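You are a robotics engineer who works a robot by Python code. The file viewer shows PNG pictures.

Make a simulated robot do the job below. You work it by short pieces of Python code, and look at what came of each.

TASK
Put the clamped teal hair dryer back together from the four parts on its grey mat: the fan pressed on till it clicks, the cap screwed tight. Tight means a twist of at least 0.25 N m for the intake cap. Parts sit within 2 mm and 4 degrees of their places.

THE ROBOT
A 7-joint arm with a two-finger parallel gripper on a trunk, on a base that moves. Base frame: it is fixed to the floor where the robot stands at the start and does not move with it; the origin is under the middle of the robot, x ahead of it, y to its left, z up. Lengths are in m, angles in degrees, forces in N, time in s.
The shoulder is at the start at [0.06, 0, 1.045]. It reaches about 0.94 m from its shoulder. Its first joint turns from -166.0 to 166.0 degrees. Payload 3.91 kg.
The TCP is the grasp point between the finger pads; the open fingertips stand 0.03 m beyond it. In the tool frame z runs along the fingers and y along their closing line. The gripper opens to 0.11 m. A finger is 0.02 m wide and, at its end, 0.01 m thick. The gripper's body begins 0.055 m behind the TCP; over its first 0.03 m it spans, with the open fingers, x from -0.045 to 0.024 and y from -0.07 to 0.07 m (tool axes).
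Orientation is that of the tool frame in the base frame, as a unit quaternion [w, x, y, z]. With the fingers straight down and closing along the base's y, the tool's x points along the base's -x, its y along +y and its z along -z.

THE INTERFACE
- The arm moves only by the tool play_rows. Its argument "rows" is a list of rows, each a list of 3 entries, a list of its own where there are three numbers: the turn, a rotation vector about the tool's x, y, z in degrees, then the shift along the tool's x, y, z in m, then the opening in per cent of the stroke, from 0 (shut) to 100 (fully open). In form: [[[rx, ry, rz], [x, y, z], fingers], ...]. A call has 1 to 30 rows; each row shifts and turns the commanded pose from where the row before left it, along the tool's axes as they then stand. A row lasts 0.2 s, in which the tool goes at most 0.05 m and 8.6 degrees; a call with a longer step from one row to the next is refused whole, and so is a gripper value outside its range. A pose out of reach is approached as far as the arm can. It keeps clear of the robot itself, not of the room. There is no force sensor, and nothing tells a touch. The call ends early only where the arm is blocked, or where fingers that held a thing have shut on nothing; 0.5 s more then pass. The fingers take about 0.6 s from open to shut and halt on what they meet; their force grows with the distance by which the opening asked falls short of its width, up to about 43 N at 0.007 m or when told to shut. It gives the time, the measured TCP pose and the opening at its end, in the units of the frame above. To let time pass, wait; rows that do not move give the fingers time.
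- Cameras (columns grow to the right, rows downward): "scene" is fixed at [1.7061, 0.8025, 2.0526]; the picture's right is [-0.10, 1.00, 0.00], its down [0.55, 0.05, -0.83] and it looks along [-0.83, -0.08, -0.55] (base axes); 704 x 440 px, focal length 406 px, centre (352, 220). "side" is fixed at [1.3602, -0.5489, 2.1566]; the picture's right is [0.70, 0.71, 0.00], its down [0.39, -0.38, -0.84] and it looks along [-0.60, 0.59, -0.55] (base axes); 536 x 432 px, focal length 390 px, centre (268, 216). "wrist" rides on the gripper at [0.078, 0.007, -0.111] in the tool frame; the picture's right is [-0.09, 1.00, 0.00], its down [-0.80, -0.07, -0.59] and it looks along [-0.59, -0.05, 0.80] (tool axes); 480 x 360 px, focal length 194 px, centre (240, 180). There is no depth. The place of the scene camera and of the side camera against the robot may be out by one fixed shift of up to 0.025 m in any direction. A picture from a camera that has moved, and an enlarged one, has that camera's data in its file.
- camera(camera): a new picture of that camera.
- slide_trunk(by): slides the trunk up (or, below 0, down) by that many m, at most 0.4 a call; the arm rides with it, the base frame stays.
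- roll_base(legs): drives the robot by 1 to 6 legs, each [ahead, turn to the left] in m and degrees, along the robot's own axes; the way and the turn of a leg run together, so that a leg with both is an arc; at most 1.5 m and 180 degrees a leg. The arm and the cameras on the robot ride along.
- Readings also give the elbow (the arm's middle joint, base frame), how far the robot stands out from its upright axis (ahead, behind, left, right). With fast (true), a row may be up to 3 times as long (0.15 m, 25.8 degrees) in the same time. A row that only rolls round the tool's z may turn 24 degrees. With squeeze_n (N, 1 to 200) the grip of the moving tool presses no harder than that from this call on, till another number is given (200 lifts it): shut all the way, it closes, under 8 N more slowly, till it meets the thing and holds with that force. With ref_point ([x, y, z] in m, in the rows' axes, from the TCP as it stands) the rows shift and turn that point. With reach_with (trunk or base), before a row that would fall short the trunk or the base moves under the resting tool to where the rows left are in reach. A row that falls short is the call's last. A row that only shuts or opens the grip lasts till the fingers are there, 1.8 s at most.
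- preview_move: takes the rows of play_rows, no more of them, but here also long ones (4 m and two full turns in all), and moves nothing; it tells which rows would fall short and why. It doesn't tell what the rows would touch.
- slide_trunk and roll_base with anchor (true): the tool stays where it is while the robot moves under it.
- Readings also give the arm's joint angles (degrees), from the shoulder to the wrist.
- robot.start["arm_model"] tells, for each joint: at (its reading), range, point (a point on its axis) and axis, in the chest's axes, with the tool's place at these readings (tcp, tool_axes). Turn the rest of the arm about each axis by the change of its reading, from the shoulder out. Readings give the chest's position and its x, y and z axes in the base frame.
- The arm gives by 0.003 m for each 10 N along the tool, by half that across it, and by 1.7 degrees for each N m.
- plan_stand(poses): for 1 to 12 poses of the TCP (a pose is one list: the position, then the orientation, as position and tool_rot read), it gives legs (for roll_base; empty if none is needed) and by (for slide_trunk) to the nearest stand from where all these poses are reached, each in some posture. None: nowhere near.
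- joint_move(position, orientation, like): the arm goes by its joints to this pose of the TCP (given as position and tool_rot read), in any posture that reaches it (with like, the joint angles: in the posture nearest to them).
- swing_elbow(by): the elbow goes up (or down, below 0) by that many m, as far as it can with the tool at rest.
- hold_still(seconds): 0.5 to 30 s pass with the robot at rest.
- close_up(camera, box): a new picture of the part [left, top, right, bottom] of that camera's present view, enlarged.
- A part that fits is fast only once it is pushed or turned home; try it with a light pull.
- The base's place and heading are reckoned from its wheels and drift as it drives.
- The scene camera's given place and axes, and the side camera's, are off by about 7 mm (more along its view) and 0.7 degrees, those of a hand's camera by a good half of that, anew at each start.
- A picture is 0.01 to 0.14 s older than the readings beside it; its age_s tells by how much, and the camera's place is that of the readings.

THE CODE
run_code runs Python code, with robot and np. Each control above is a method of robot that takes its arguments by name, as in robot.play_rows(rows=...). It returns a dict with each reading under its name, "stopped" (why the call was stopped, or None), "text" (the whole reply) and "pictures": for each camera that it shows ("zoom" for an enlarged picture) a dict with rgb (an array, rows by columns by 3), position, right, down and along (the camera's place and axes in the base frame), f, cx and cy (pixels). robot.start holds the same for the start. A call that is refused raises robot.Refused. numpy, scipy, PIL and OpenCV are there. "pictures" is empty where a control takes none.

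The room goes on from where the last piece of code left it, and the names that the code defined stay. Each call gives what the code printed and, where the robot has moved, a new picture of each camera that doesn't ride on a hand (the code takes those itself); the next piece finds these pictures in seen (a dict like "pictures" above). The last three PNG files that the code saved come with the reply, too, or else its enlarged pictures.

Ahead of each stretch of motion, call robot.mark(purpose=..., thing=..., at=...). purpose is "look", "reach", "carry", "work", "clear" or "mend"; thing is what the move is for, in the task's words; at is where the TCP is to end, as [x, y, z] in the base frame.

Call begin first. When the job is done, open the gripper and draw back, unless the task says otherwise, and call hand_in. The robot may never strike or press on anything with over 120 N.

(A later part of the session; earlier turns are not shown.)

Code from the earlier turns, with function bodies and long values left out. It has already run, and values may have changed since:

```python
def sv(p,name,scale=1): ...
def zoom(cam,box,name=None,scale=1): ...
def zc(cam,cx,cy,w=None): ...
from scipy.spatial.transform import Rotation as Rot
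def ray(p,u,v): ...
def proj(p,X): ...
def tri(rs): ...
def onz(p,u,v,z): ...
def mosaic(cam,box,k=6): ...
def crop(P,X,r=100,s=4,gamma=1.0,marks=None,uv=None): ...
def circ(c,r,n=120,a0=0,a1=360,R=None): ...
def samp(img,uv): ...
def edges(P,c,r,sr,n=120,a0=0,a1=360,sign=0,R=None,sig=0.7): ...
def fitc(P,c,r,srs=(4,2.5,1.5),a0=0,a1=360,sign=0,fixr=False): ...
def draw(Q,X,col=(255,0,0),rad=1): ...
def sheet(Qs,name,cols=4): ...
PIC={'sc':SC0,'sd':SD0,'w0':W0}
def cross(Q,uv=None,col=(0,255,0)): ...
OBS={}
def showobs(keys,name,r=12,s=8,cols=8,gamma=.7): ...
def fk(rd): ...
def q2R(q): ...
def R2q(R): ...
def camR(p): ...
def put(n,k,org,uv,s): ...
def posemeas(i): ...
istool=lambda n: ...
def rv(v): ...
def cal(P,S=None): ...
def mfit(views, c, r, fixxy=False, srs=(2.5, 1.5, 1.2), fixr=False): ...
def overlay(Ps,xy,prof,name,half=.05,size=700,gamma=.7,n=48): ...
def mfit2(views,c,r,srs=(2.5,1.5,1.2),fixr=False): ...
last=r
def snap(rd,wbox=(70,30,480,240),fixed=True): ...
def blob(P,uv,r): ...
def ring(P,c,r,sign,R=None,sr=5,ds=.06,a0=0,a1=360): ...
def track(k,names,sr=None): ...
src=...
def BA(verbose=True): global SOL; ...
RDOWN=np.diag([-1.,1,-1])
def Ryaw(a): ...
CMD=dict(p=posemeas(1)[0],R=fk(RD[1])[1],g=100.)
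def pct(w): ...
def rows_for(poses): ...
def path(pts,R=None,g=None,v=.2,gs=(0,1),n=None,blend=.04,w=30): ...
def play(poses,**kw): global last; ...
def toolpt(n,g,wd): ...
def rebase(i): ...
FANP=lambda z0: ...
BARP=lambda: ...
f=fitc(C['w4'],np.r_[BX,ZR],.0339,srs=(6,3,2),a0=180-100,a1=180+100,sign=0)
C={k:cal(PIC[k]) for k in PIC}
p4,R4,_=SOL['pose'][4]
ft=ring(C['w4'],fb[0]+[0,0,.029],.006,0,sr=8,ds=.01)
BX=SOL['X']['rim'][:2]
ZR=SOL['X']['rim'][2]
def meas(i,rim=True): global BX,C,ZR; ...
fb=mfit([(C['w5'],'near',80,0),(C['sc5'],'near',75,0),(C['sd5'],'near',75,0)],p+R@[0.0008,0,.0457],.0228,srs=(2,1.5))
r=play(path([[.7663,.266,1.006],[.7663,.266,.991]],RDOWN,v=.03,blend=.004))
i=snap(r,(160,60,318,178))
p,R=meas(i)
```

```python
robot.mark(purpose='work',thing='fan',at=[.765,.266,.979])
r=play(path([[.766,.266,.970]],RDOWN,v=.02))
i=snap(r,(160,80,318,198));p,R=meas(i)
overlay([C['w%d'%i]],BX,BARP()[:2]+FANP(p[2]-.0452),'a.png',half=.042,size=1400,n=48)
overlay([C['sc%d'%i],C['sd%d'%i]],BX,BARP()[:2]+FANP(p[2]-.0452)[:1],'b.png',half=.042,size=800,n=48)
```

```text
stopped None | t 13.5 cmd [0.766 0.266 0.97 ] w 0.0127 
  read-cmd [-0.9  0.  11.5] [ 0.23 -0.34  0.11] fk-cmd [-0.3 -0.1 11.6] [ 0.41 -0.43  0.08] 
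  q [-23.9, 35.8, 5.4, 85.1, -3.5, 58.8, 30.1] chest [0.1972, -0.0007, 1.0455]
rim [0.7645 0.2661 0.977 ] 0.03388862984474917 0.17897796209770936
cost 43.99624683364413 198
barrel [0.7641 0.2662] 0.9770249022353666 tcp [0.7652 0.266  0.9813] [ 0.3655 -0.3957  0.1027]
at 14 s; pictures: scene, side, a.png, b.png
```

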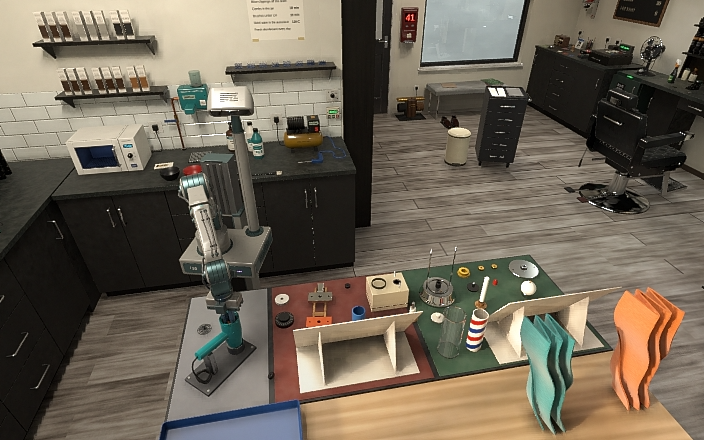

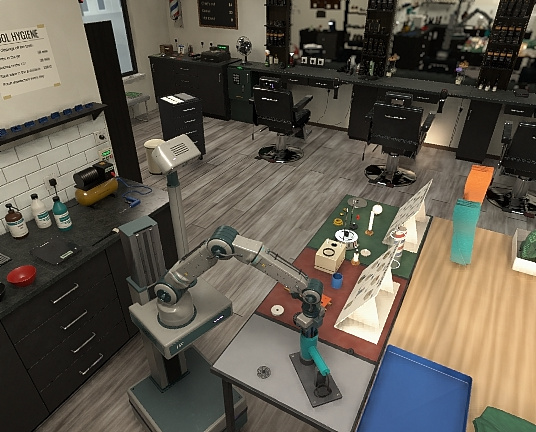

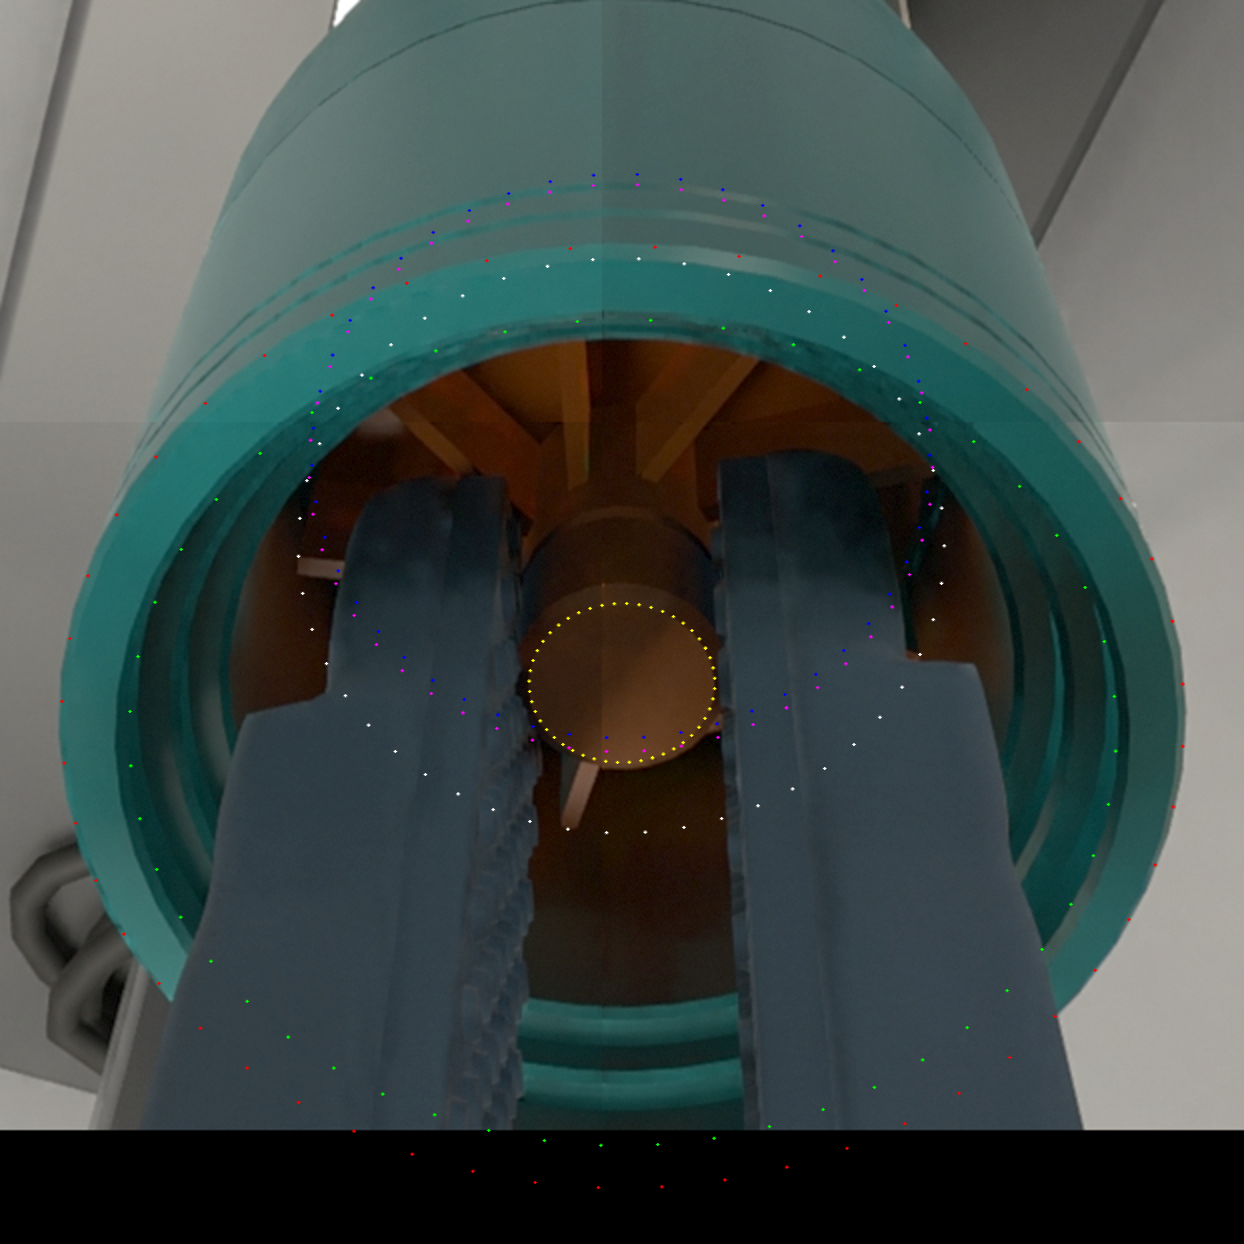

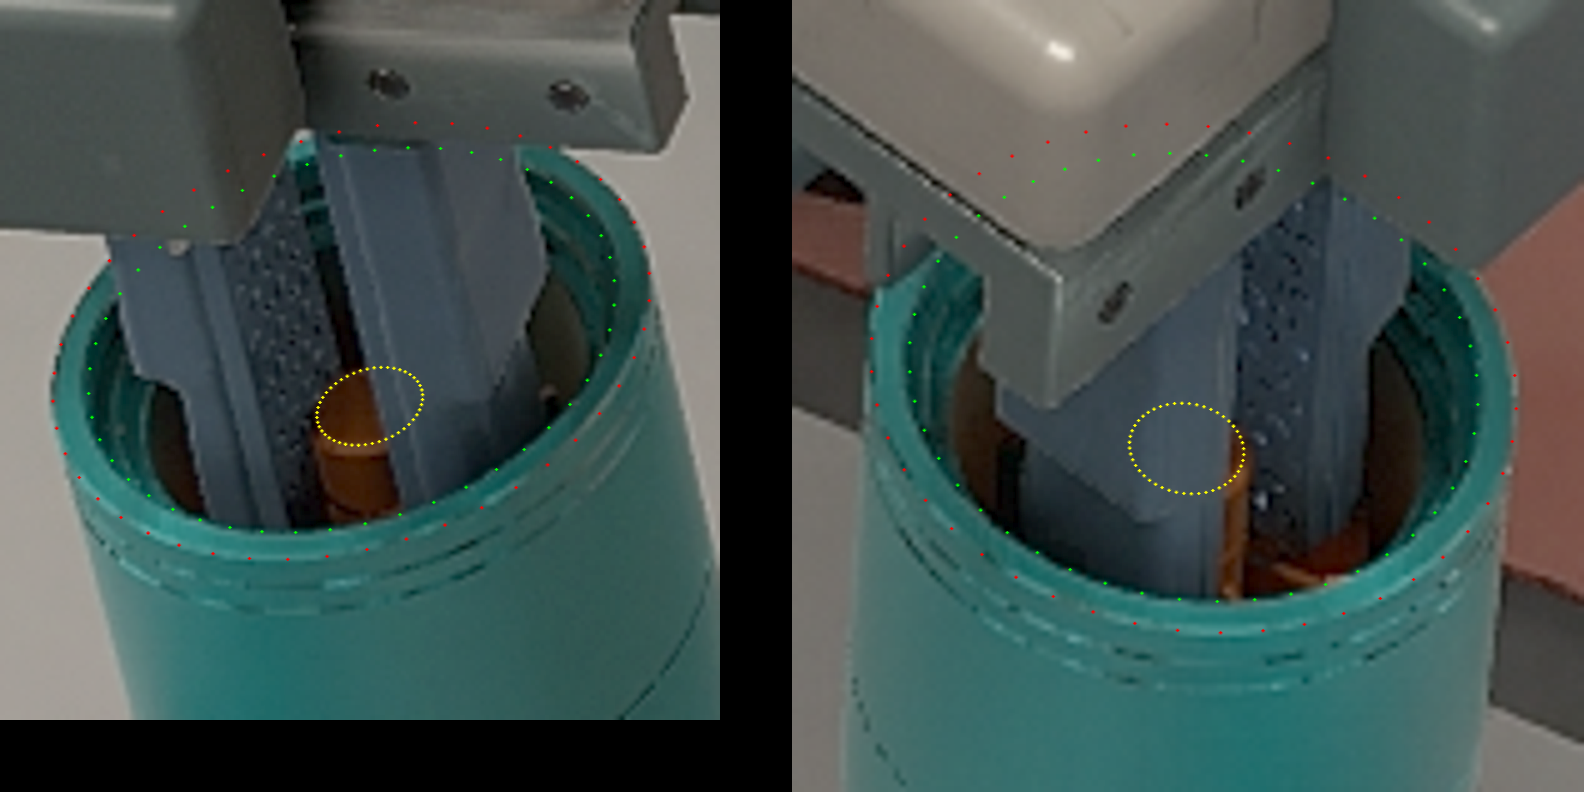

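```python
print('collar',mfit2([(C['w4'],'near',140,-1)],np.r_[BX,.935],.0057,srs=(6,3,2)))
print('motor',mfit2([(C['sc'],'far',35,1),(C['sd'],'far',45,1)],np.r_[BX,.934],.0238,fixr=True))
print('ledge1',mfit2([(C['w4'],-90,40,1),(C['w4'],100,30,1),(C['sc'],'far',100,1),(C['sd'],'far',100,1)],np.r_[BX,ZR-.006],.0277,srs=(2,1.5)))
print('ledge2',mfit2([(C['w4'],-100,30,1),(C['w4'],100,30,1),(C['sc'],'far',100,1),(C['sd'],'far',100,1)],np.r_[BX,ZR-.009],.025,srs=(2,1.5)))
r=play(path([[.7657,.266,.984]],RDOWN,v=.025))
i=snap(r,(160,80,318,198));p,R=meas(i)
overlay([C['w%d'%i]],BX,BARP()[:2]+FANP(.9361),'a.png',half=.042,size=1400,n=48)
for k in('w4','w6','w7','w8'):
    pp,RR,_=SOL['pose'][PIC[k]['pose']];f=ring(C[k],pp+RR@[.0011,0,.016],.006,0,sr=6,ds=.01);print(k,f[0]-[C[k]['cx'],C[k]['cy']],f[1])
```

```text
collar (array([0.7641, 0.2662, 0.9361]), np.float64(0.005564406469092721), np.float64(0.5877426497621681))
motor (array([0.7641, 0.2662, 0.9332]), 0.0238, np.float64(0.19071831837412787))
ledge1 (array([0.7641, 0.2662, 0.9715]), np.float64(0.027584318423526627), np.float64(0.2555163703244878))
ledge2 (array([0.7641, 0.2662, 0.9679]), np.float64(0.024781228350264244), np.float64(0.2163013979425654))
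stopped None | t 14.5 cmd [0.7657 0.266  0.984 ] w 0.0127 
  read-cmd [-0.5  0.1 -2.5] [ 0.23 -0.23  0.11] fk-cmd [-0.9 -0.2 -1.4] [ 0.28 -0.24  0.08] 
  q [-24.0, 35.4, 5.4, 85.4, -3.5, 59.0, 30.2] chest [0.1987, -0.0006, 1.0457]
rim [0.7643 0.266  0.977 ] 0.03403236010582561 0.18803164506861145
cost 48.14759483243188 212
barrel [0.7641 0.2662] 0.977111924460568 tcp [0.7652 0.2661 0.9815] [ 0.2941 -0.2279  0.0856]
w4 [   3.5152 -112.5944] 0.00608
w6 [   3.7152 -112.4944] 0.00608
w7 [   3.8152 -112.0944] 0.00608
w8 [   3.8152 -112.6944] 0.00606
at 15 s; pictures: scene, side, a.png
```

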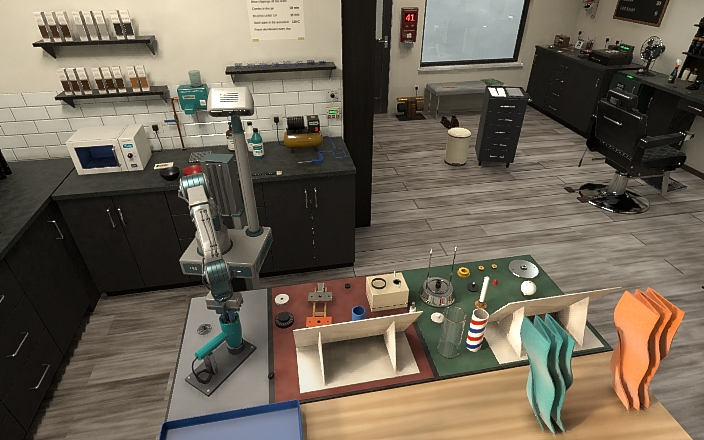

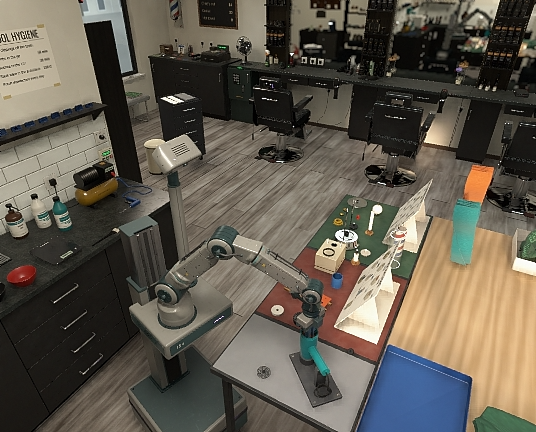

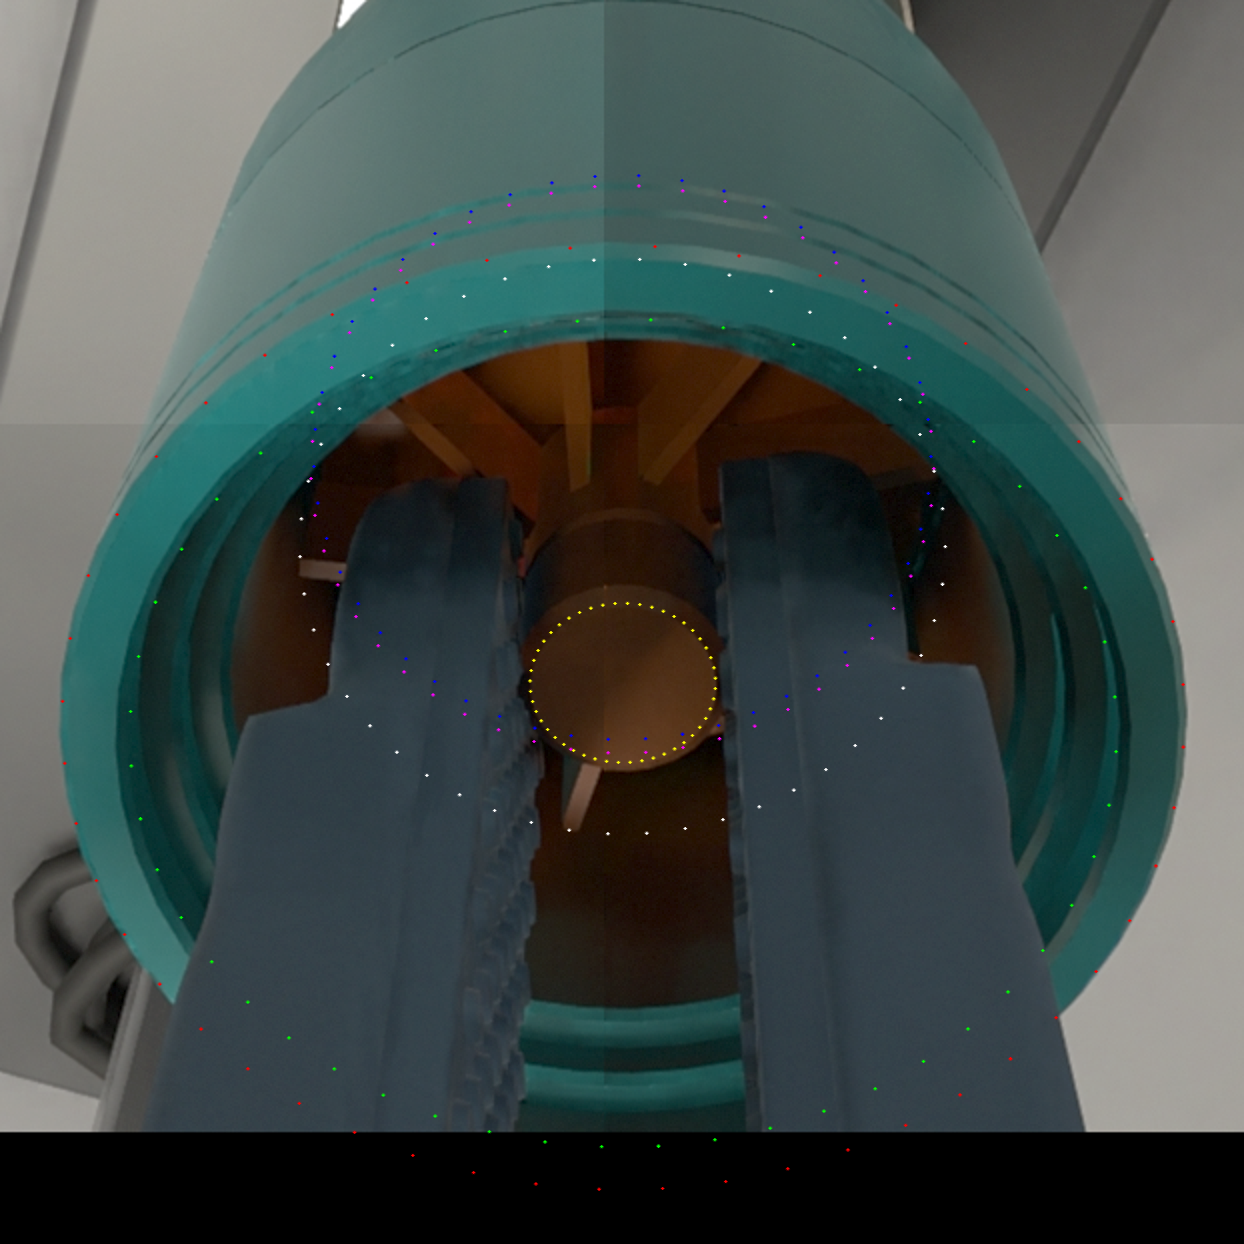

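```python
T=SOL['X']['m1'][2];print(T)
g=tri([ray(C['sc'],181/.7,651/.7),ray(C['sd'],306/.8,831/.8)])[0];print(g)
gd=mfit([(C['sc'],'far',180,0),(C['sd'],'far',180,0),(C['w1'],'far',180,-1)],np.r_[g[:2]-[.0007,0],T+.0033],.0267);print(gd)
GD=gd[0][:2]
robot.mark(purpose='clear',thing='fan',at=[.765,.266,1.03])
p0=np.array([.7655,.266,.982])
play([(p0,RDOWN,0),(p0,RDOWN,pct(.018))])
robot.mark(purpose='reach',thing='guard',at=[GD[0],GD[1],.846])
ps=path([[.7655,.266,1.05],[GD[0],GD[1],1.03],[GD[0]+.0005,GD[1],.874]],RDOWN,pct(.028),gs=(.25,.7),blend=.06)
for q in ps:print(q[0],round(q[2]))
print(robot.preview_move(rows=rows_for(ps))['text'])
assert last['width']>.016
r=play(ps)
i=snap(r,(160,60,318,178));p,R=meas(i,False)
GDP=lambda z0:[(z0+.028,.005),(z0,.027),(z0+.003,.027),(z0+.003,.006)]
overlay([C['w%d'%i]],GD,GDP(T),'a.png',half=.036,size=1400,n=48)
overlay([C['sc%d'%i],C['sd%d'%i]],BX,BARP()[:2]+FANP(.9361)[:1],'b.png',half=.042,size=800,n=48)
```

```text
0.8028068860674301
[0.6804 0.1065 0.8304]
(array([0.6799, 0.1062, 0.8065]), np.float64(0.026651639439096854), np.float64(0.2194654727587626))
stopped None | t 15.2 cmd [0.7655 0.266  0.982 ] w 0.0176 
  read-cmd [-1.7 -0.1 -0.6] [0.23 0.23 0.23] fk-cmd [-2.4 -1.9  0.5] [0.17 0.23 0.12] 
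  q [-23.9, 35.5, 5.5, 85.2, -3.4, 59.6, 30.1] chest [0.198, -0.002, 1.0451]
[0.7655 0.266  0.9885] 16
[0.7655 0.266  1.0072] 16
[0.7623 0.26   1.0342] 16
[0.7467 0.231  1.0445] 16
[0.729  0.1977 1.0415] 18
[0.7112 0.1646 1.0373] 20
[0.6941 0.1325 1.0281] 22
[0.6825 0.1108 1.0005] 25
[0.6802 0.1062 0.9633] 25
[0.6803 0.1062 0.928 ] 25
[0.6804 0.1062 0.8992] 25
[0.6804 0.1062 0.8805] 25
[0.6804 0.1062 0.874 ] 25
every row is in reach
stopped None | t 18.2 cmd [0.6804 0.1062 0.874 ] w 0.0275 
  read-cmd [-3.2 -2.1 -0.4] [-0.34  0.    0.11] fk-cmd [-3.3 -4.1 -0.3] [-0.18  0.02  0.08] 
  q [-12.1, 29.2, 2.2, 119.6, -2.4, 31.3, 16.1] chest [0.1981, -0.0021, 1.045]
cost 57.150421817435785 224
barrel [0.7641 0.2661] 0.9770079590150481 tcp [0.6777 0.1046 0.8746] [-0.2637  0.0127  0.0876]
at 18 s; pictures: scene, side, a.png, b.png
```

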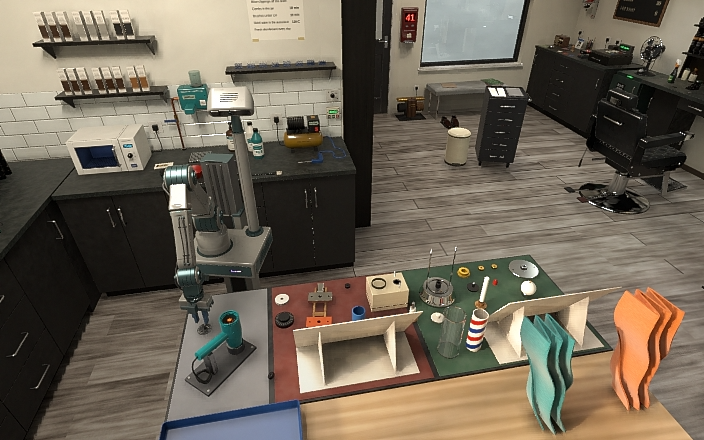

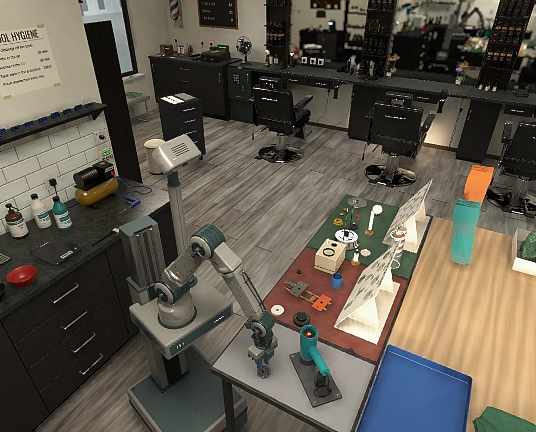

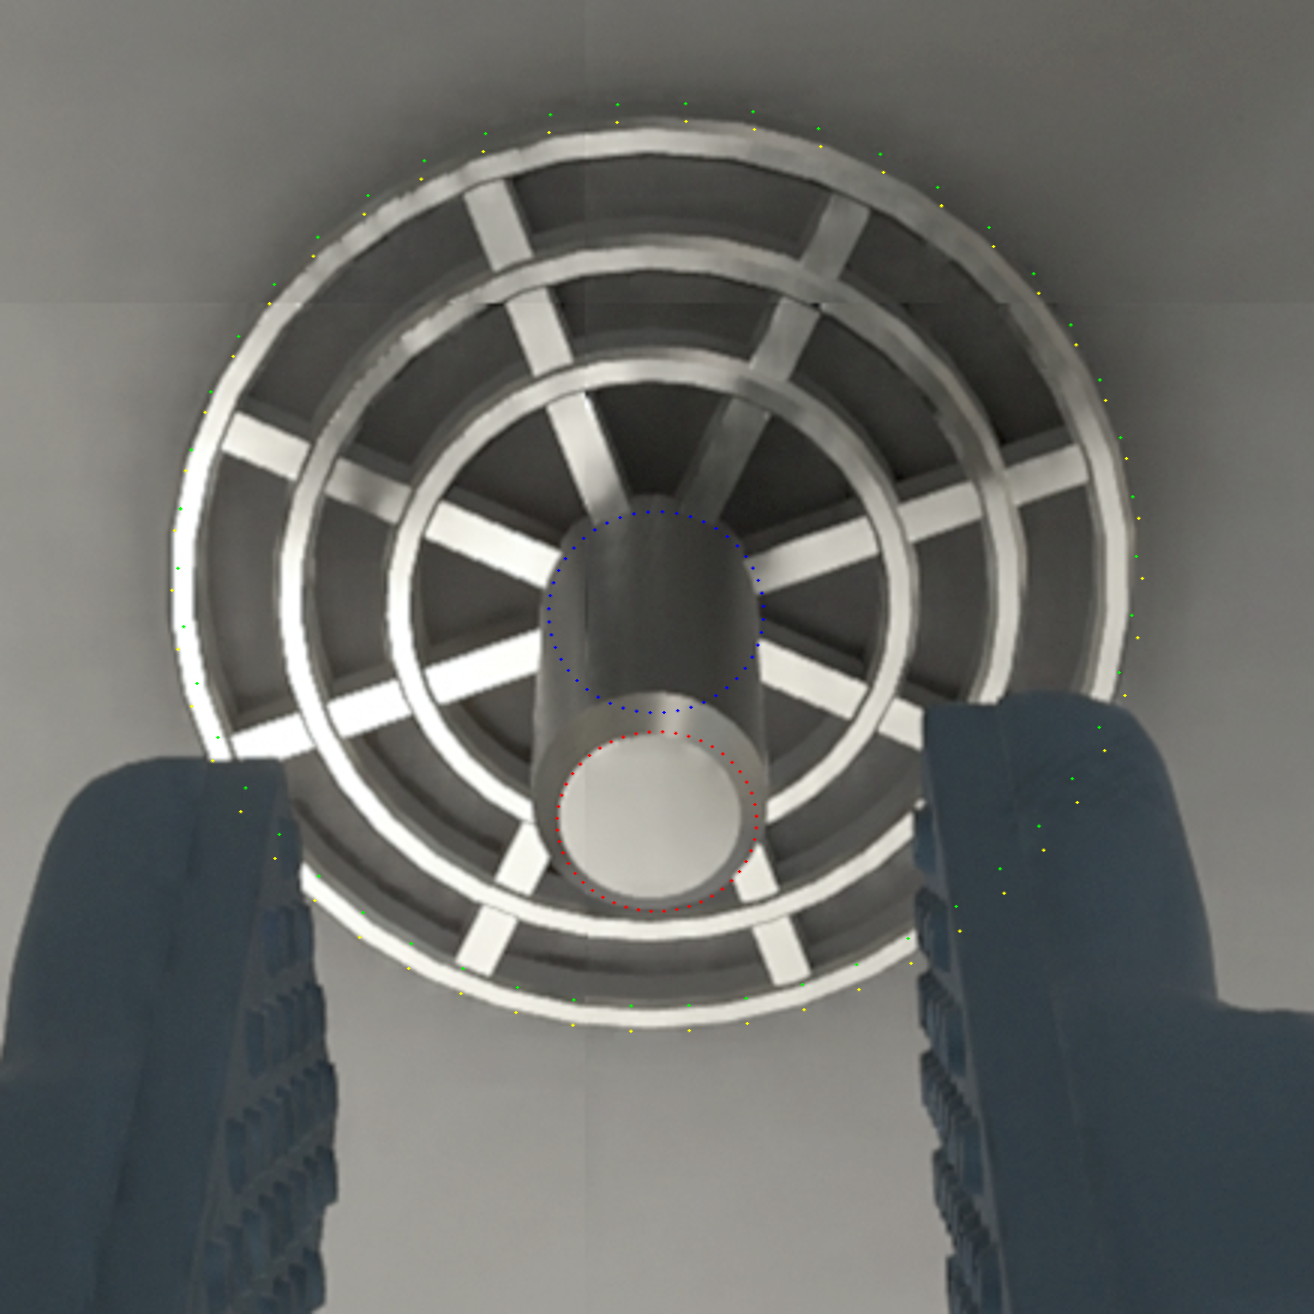

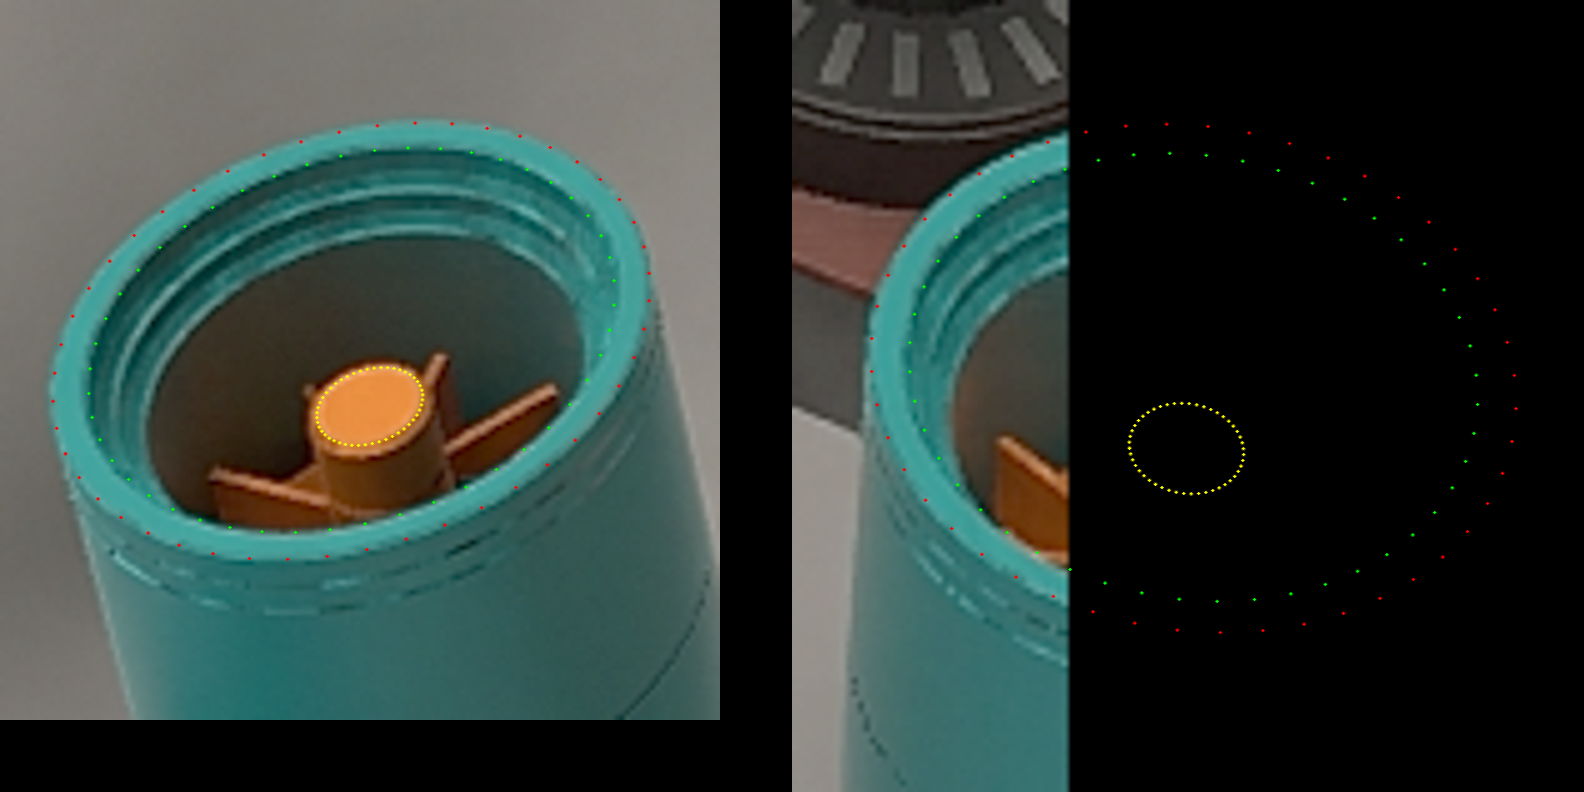

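```python
f=fitc(C['w9'],np.r_[GD,T+.003],.0263,srs=(5,3,2),a0=70,a1=290,sign=-1);print(f['c'],f['r']);GD=f['c'][:2]
print(ring(C['w9'],np.r_[GD,.8305],.0046,-1,sr=6))
CMD['p']=CMD['p']+[-.0019,-.0014,0.0003]
ps=path([[GD[0],GD[1],.8435]],RDOWN,pct(.022),v=.06)
ps+=[(ps[-1][0],RDOWN,pct(.022)),(ps[-1][0],RDOWN,0)]
r=play(ps,squeeze_n=25)
assert .009<r['width']<.0135
ZG=posemeas(9)[0][2]
robot.mark(purpose='carry',thing='guard',at=[BX[0],BX[1],1.009])
ps=path([[GD[0],GD[1],1.055],[BX[0]+.0005,BX[1],1.055],[BX[0]+.0005,BX[1],1.022]],RDOWN,blend=.07)
r=play(ps)
i=snap(r,(160,60,318,178));p,R=meas(i)
overlay([C['w%d'%i]],BX,BARP()[:2]+GDP(p[2]-.0407),'a.png',half=.042,size=1400,n=48)
overlay([C['sc%d'%i],C['sd%d'%i]],BX,BARP()[:2]+GDP(p[2]-.0407),'b.png',half=.042,size=800,n=48)
```

```text
[0.68   0.1058 0.8058] 0.026606009260907094
(array([495.5445, 525.5603]), np.float64(0.0045570666666666666), np.float64(1.9683938134939414), array([ 0.2   , -1.4333]))
stopped None | t 20.3 cmd [0.68   0.1058 0.8435] w 0.0109 
  read-cmd [ 2.  -0.2 -0.7] [-0.34  0.    0.11] fk-cmd [ 1.5 -0.9  0.1] [-0.21  0.01  0.08] 
  q [-12.6, 33.5, 1.9, 118.9, -2.7, 27.7, 16.6] chest [0.1981, -0.0021, 1.045]
stopped None | t 23.4 cmd [0.7646 0.2661 1.022 ] w 0.0109 
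  read-cmd [ 1.3  0.8 -1.3] [-0.46  0.    0.11] fk-cmd [ 1.6 -1.4 -1.2] [-0.33  0.09  0.04] 
  q [-24.0, 33.7, 5.6, 81.6, -3.7, 65.1, 30.3] chest [0.1982, -0.002, 1.045]
rim [0.7641 0.2653 0.977 ] 0.03422900525469775 0.4607330692390573
cost 68.42013530537622 238
barrel [0.7641 0.266 ] 0.9769558381594776 tcp [0.7659 0.2666 1.0213] [-0.5011  0.1502  0.1518]
at 23 s; pictures: scene, side, a.png, b.png
```

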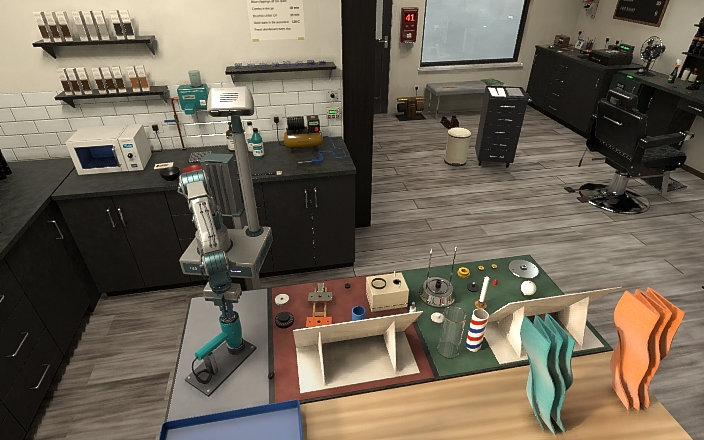

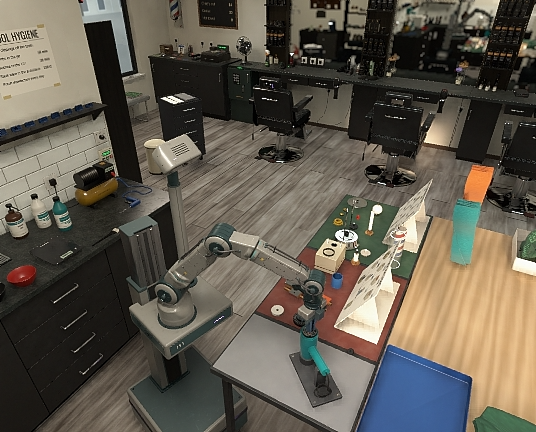

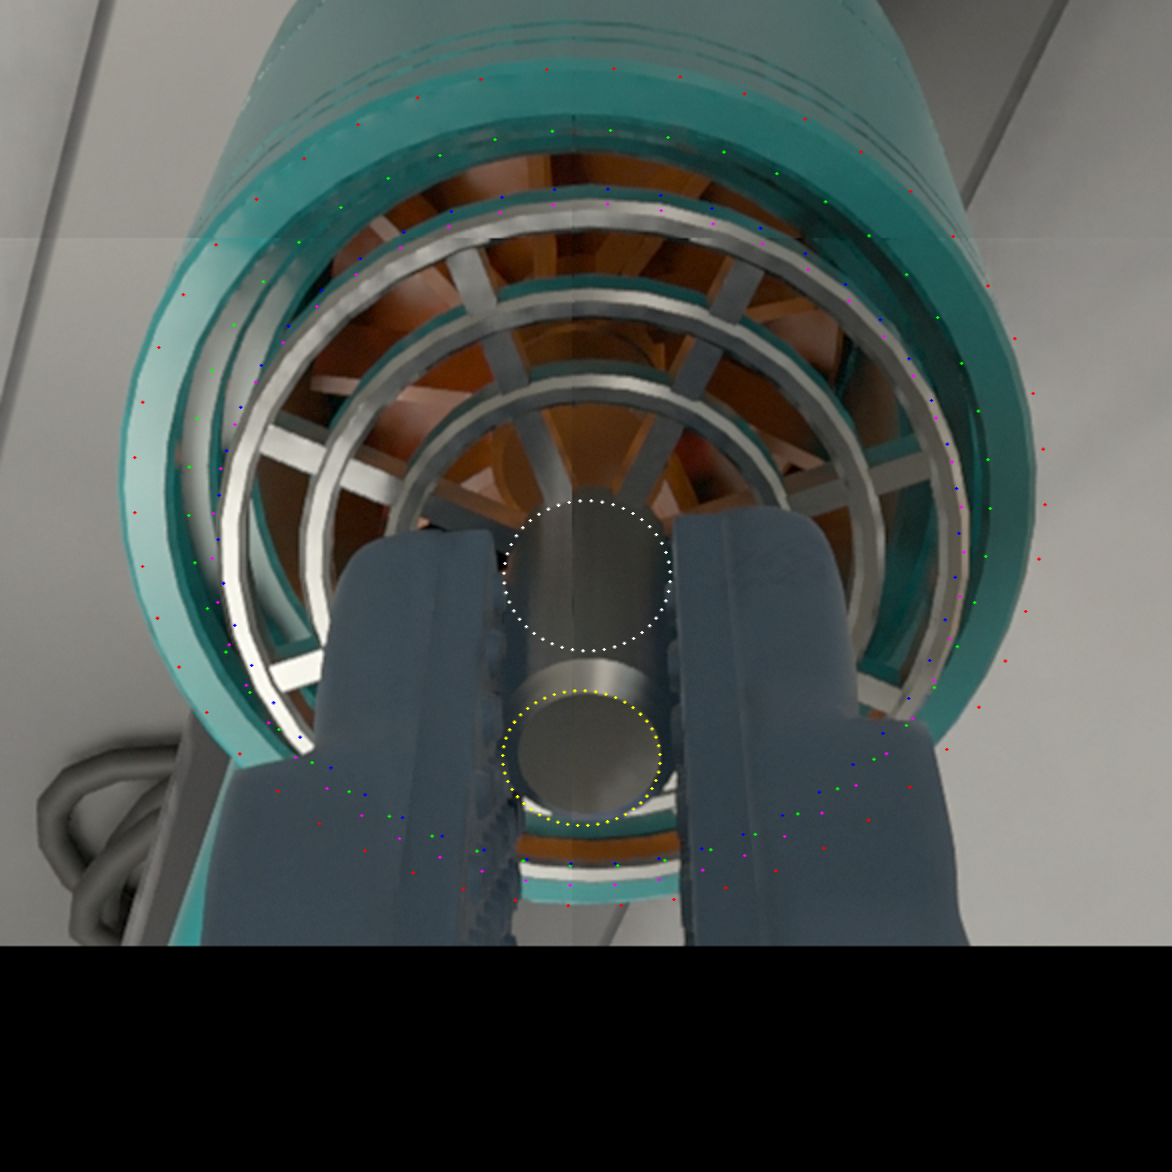

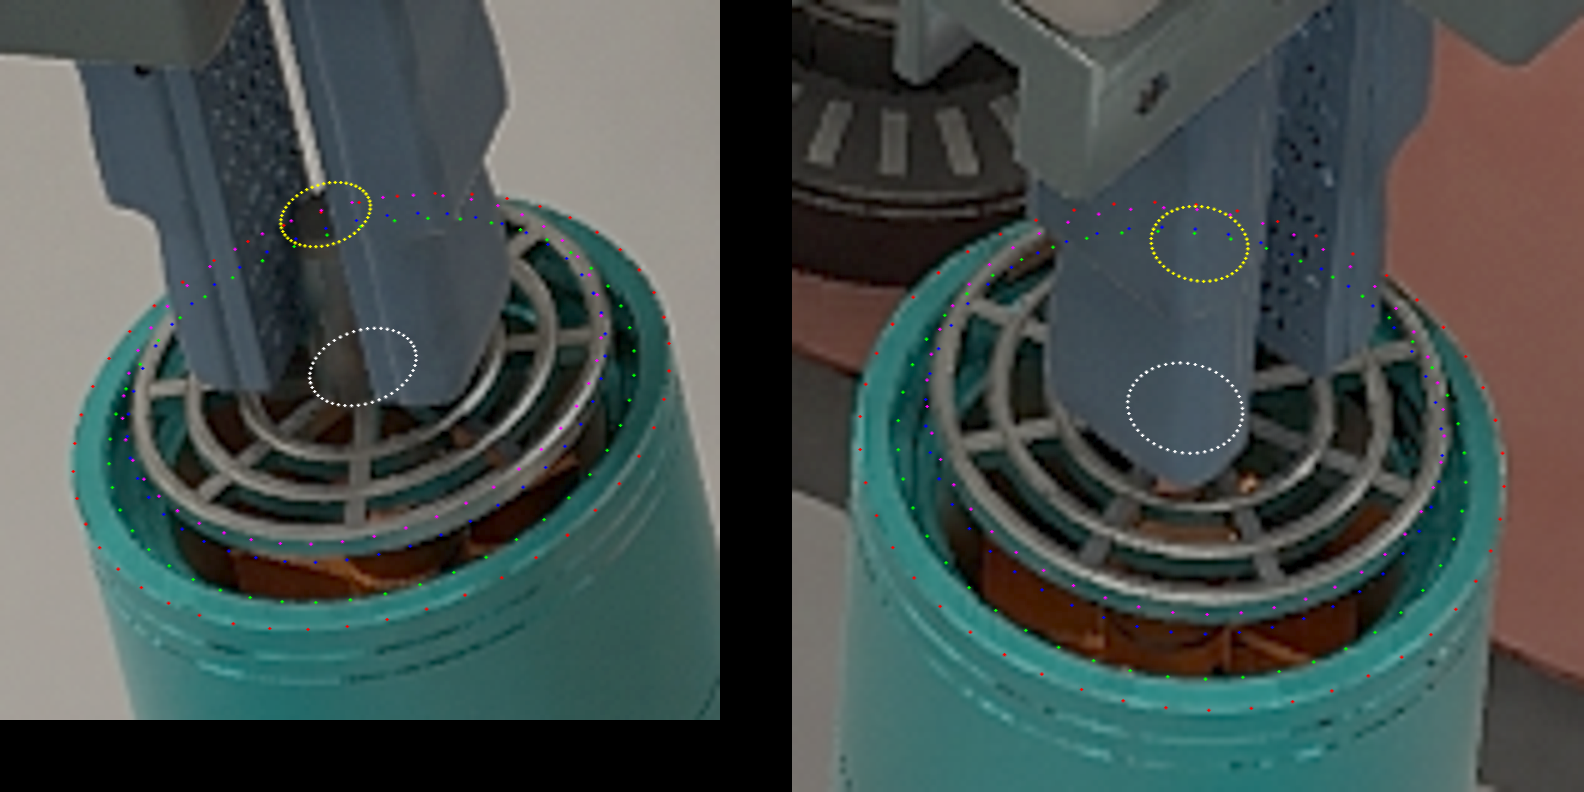

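```python
exec(src.replace('np.tile([.0005,.0005,.0005,','np.tile([.0009,.0009,.0006,'))
def meas(i,rim=True,scr=True):
    global C,BX,ZR
    import io,contextlib
    if scr:
        b=io.StringIO()
        with contextlib.redirect_stdout(b):
            track('sc%d'%i,['sA','sC','sD'],sr=6);track('sd%d'%i,['sA','sB','sD'],sr=6)
        for l in b.getvalue().splitlines():
            w=l.split()
            if float(w[3])<1.2: OBS.pop((w[0],w[1]));print('drop',l)
    if rim:
        P=cal(PIC['w%d'%i]);g=ring(P,np.r_[BX,ZR-.0003],.0339,0,sr=14,ds=.008,a0=85,a1=275)
        f=fitc(P,onz(P,*g[0],ZR-.0003),g[1],srs=(3,2),a0=85,a1=275,sign=0);print('rim',f['c'],f['r'],f['rms']);OBS['rim','w%d'%i]=proj(P,f['c']+[0,0,.0003])[0]
    BA(False);C={k:cal(PIC[k]) for k in PIC};BX=SOL['X']['rim'][:2];ZR=SOL['X']['rim'][2]
    p,R,_=SOL['pose'][i];print('barrel',BX,ZR,'tcp',p,np.degrees(Rot.from_matrix(R@RDOWN.T).as_rotvec()));return p,R
p,R=meas(10)
gb=mfit([(C['w10'],'near',95,-1),(C['sc10'],'near',110,-1),(C['sd10'],'near',110,-1)],np.r_[BX[0]+.0005,p[1],p[2]-.037],.0263,srs=(3,2,1.5));print(gb,R.T@(gb[0]-p))
overlay([C['w10']],gb[0][:2],[(gb[0][2],gb[1]),(gb[0][2]+.0245,.0046)],'a.png',half=.042,size=1400,n=48)
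overlay([C['sc10'],C['sd10']],gb[0][:2],[(gb[0][2],gb[1]),(gb[0][2]+.0245,.0046)],'b.png',half=.042,size=800,n=48)
```

```text
rim [0.7644 0.2652 0.9767] 0.03378043005414682 0.44035561137280665
cost 62.833803247736384 238
barrel [0.7641 0.2659] 0.976956477105649 tcp [0.7659 0.2671 1.0212] [-0.2981  0.1554  0.0789]
(array([0.7642, 0.2671, 0.9839]), np.float64(0.02676959735762768), np.float64(0.24679227218886002)) [0.0016 0.0002 0.0373]
at 23 s; pictures: a.png, b.png
```

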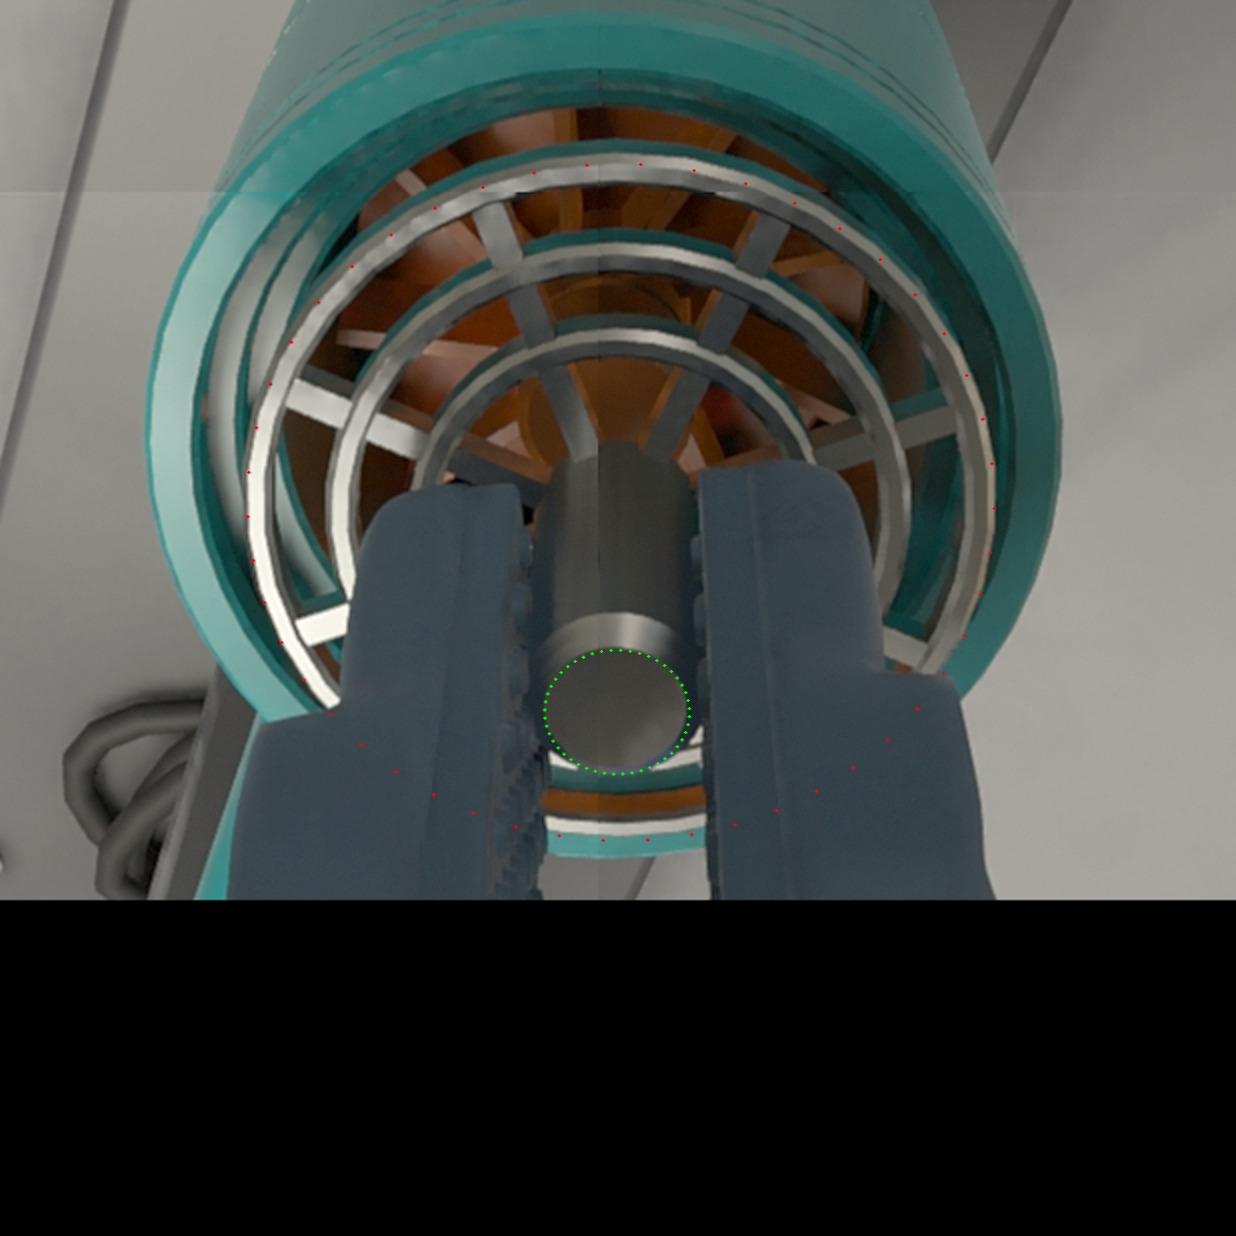

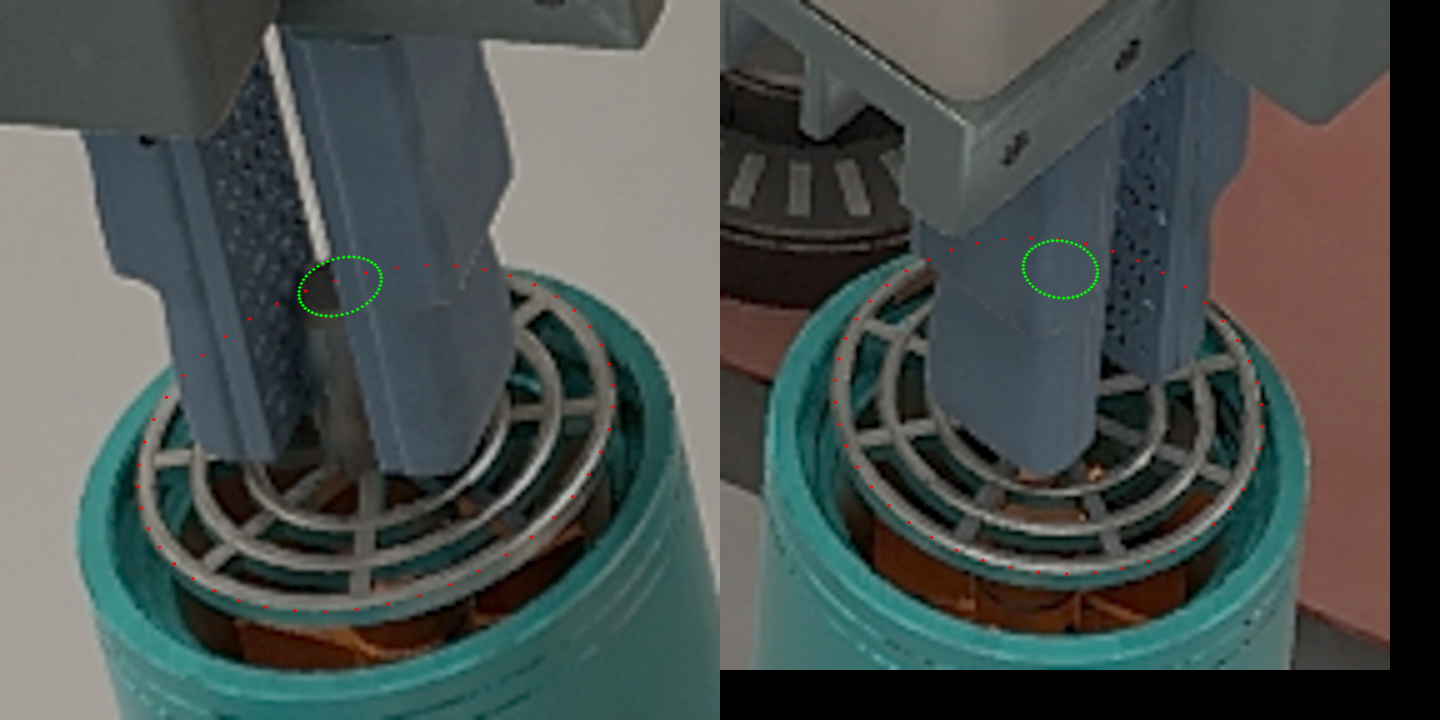

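```python
c=CMD['p']+[-.0001,-.0012,0]
r=play(path([[c[0],c[1],1.016],[c[0],c[1],1.0075]],RDOWN,v=.02,blend=.003))
i=snap(r,(160,70,318,188));p,R=meas(i)
overlay([C['w%d'%i]],BX,BARP()[:2]+GDP(.9678),'a.png',half=.042,size=1400,n=48)
overlay([C['sc%d'%i],C['sd%d'%i]],BX,BARP()[:2]+GDP(.9678),'b.png',half=.042,size=800,n=48)
```

```text
stopped None | t 24.8 cmd [0.7645 0.2649 1.0075] w 0.0109 
  read-cmd [1.9 2.5 2.2] [-0.34  0.    0.11] fk-cmd [ 0.5 -0.2  1.8] [-0.19  0.02  0.11] 
  q [-24.0, 34.2, 5.6, 82.8, -3.7, 63.3, 30.3] chest [0.1978, -0.0022, 1.0451]
rim [0.7642 0.2653 0.9767] 0.03399999673847774 0.14072031645418287
cost 68.54744099923909 252
big ('sD', 'sd11') [ 1.331  -2.6672]
barrel [0.7641 0.2658] 0.9770107388293657 tcp [0.7658 0.2665 1.009 ] [-0.2149 -0.0035  0.058 ]
at 25 s; pictures: scene, side, a.png, b.png
```

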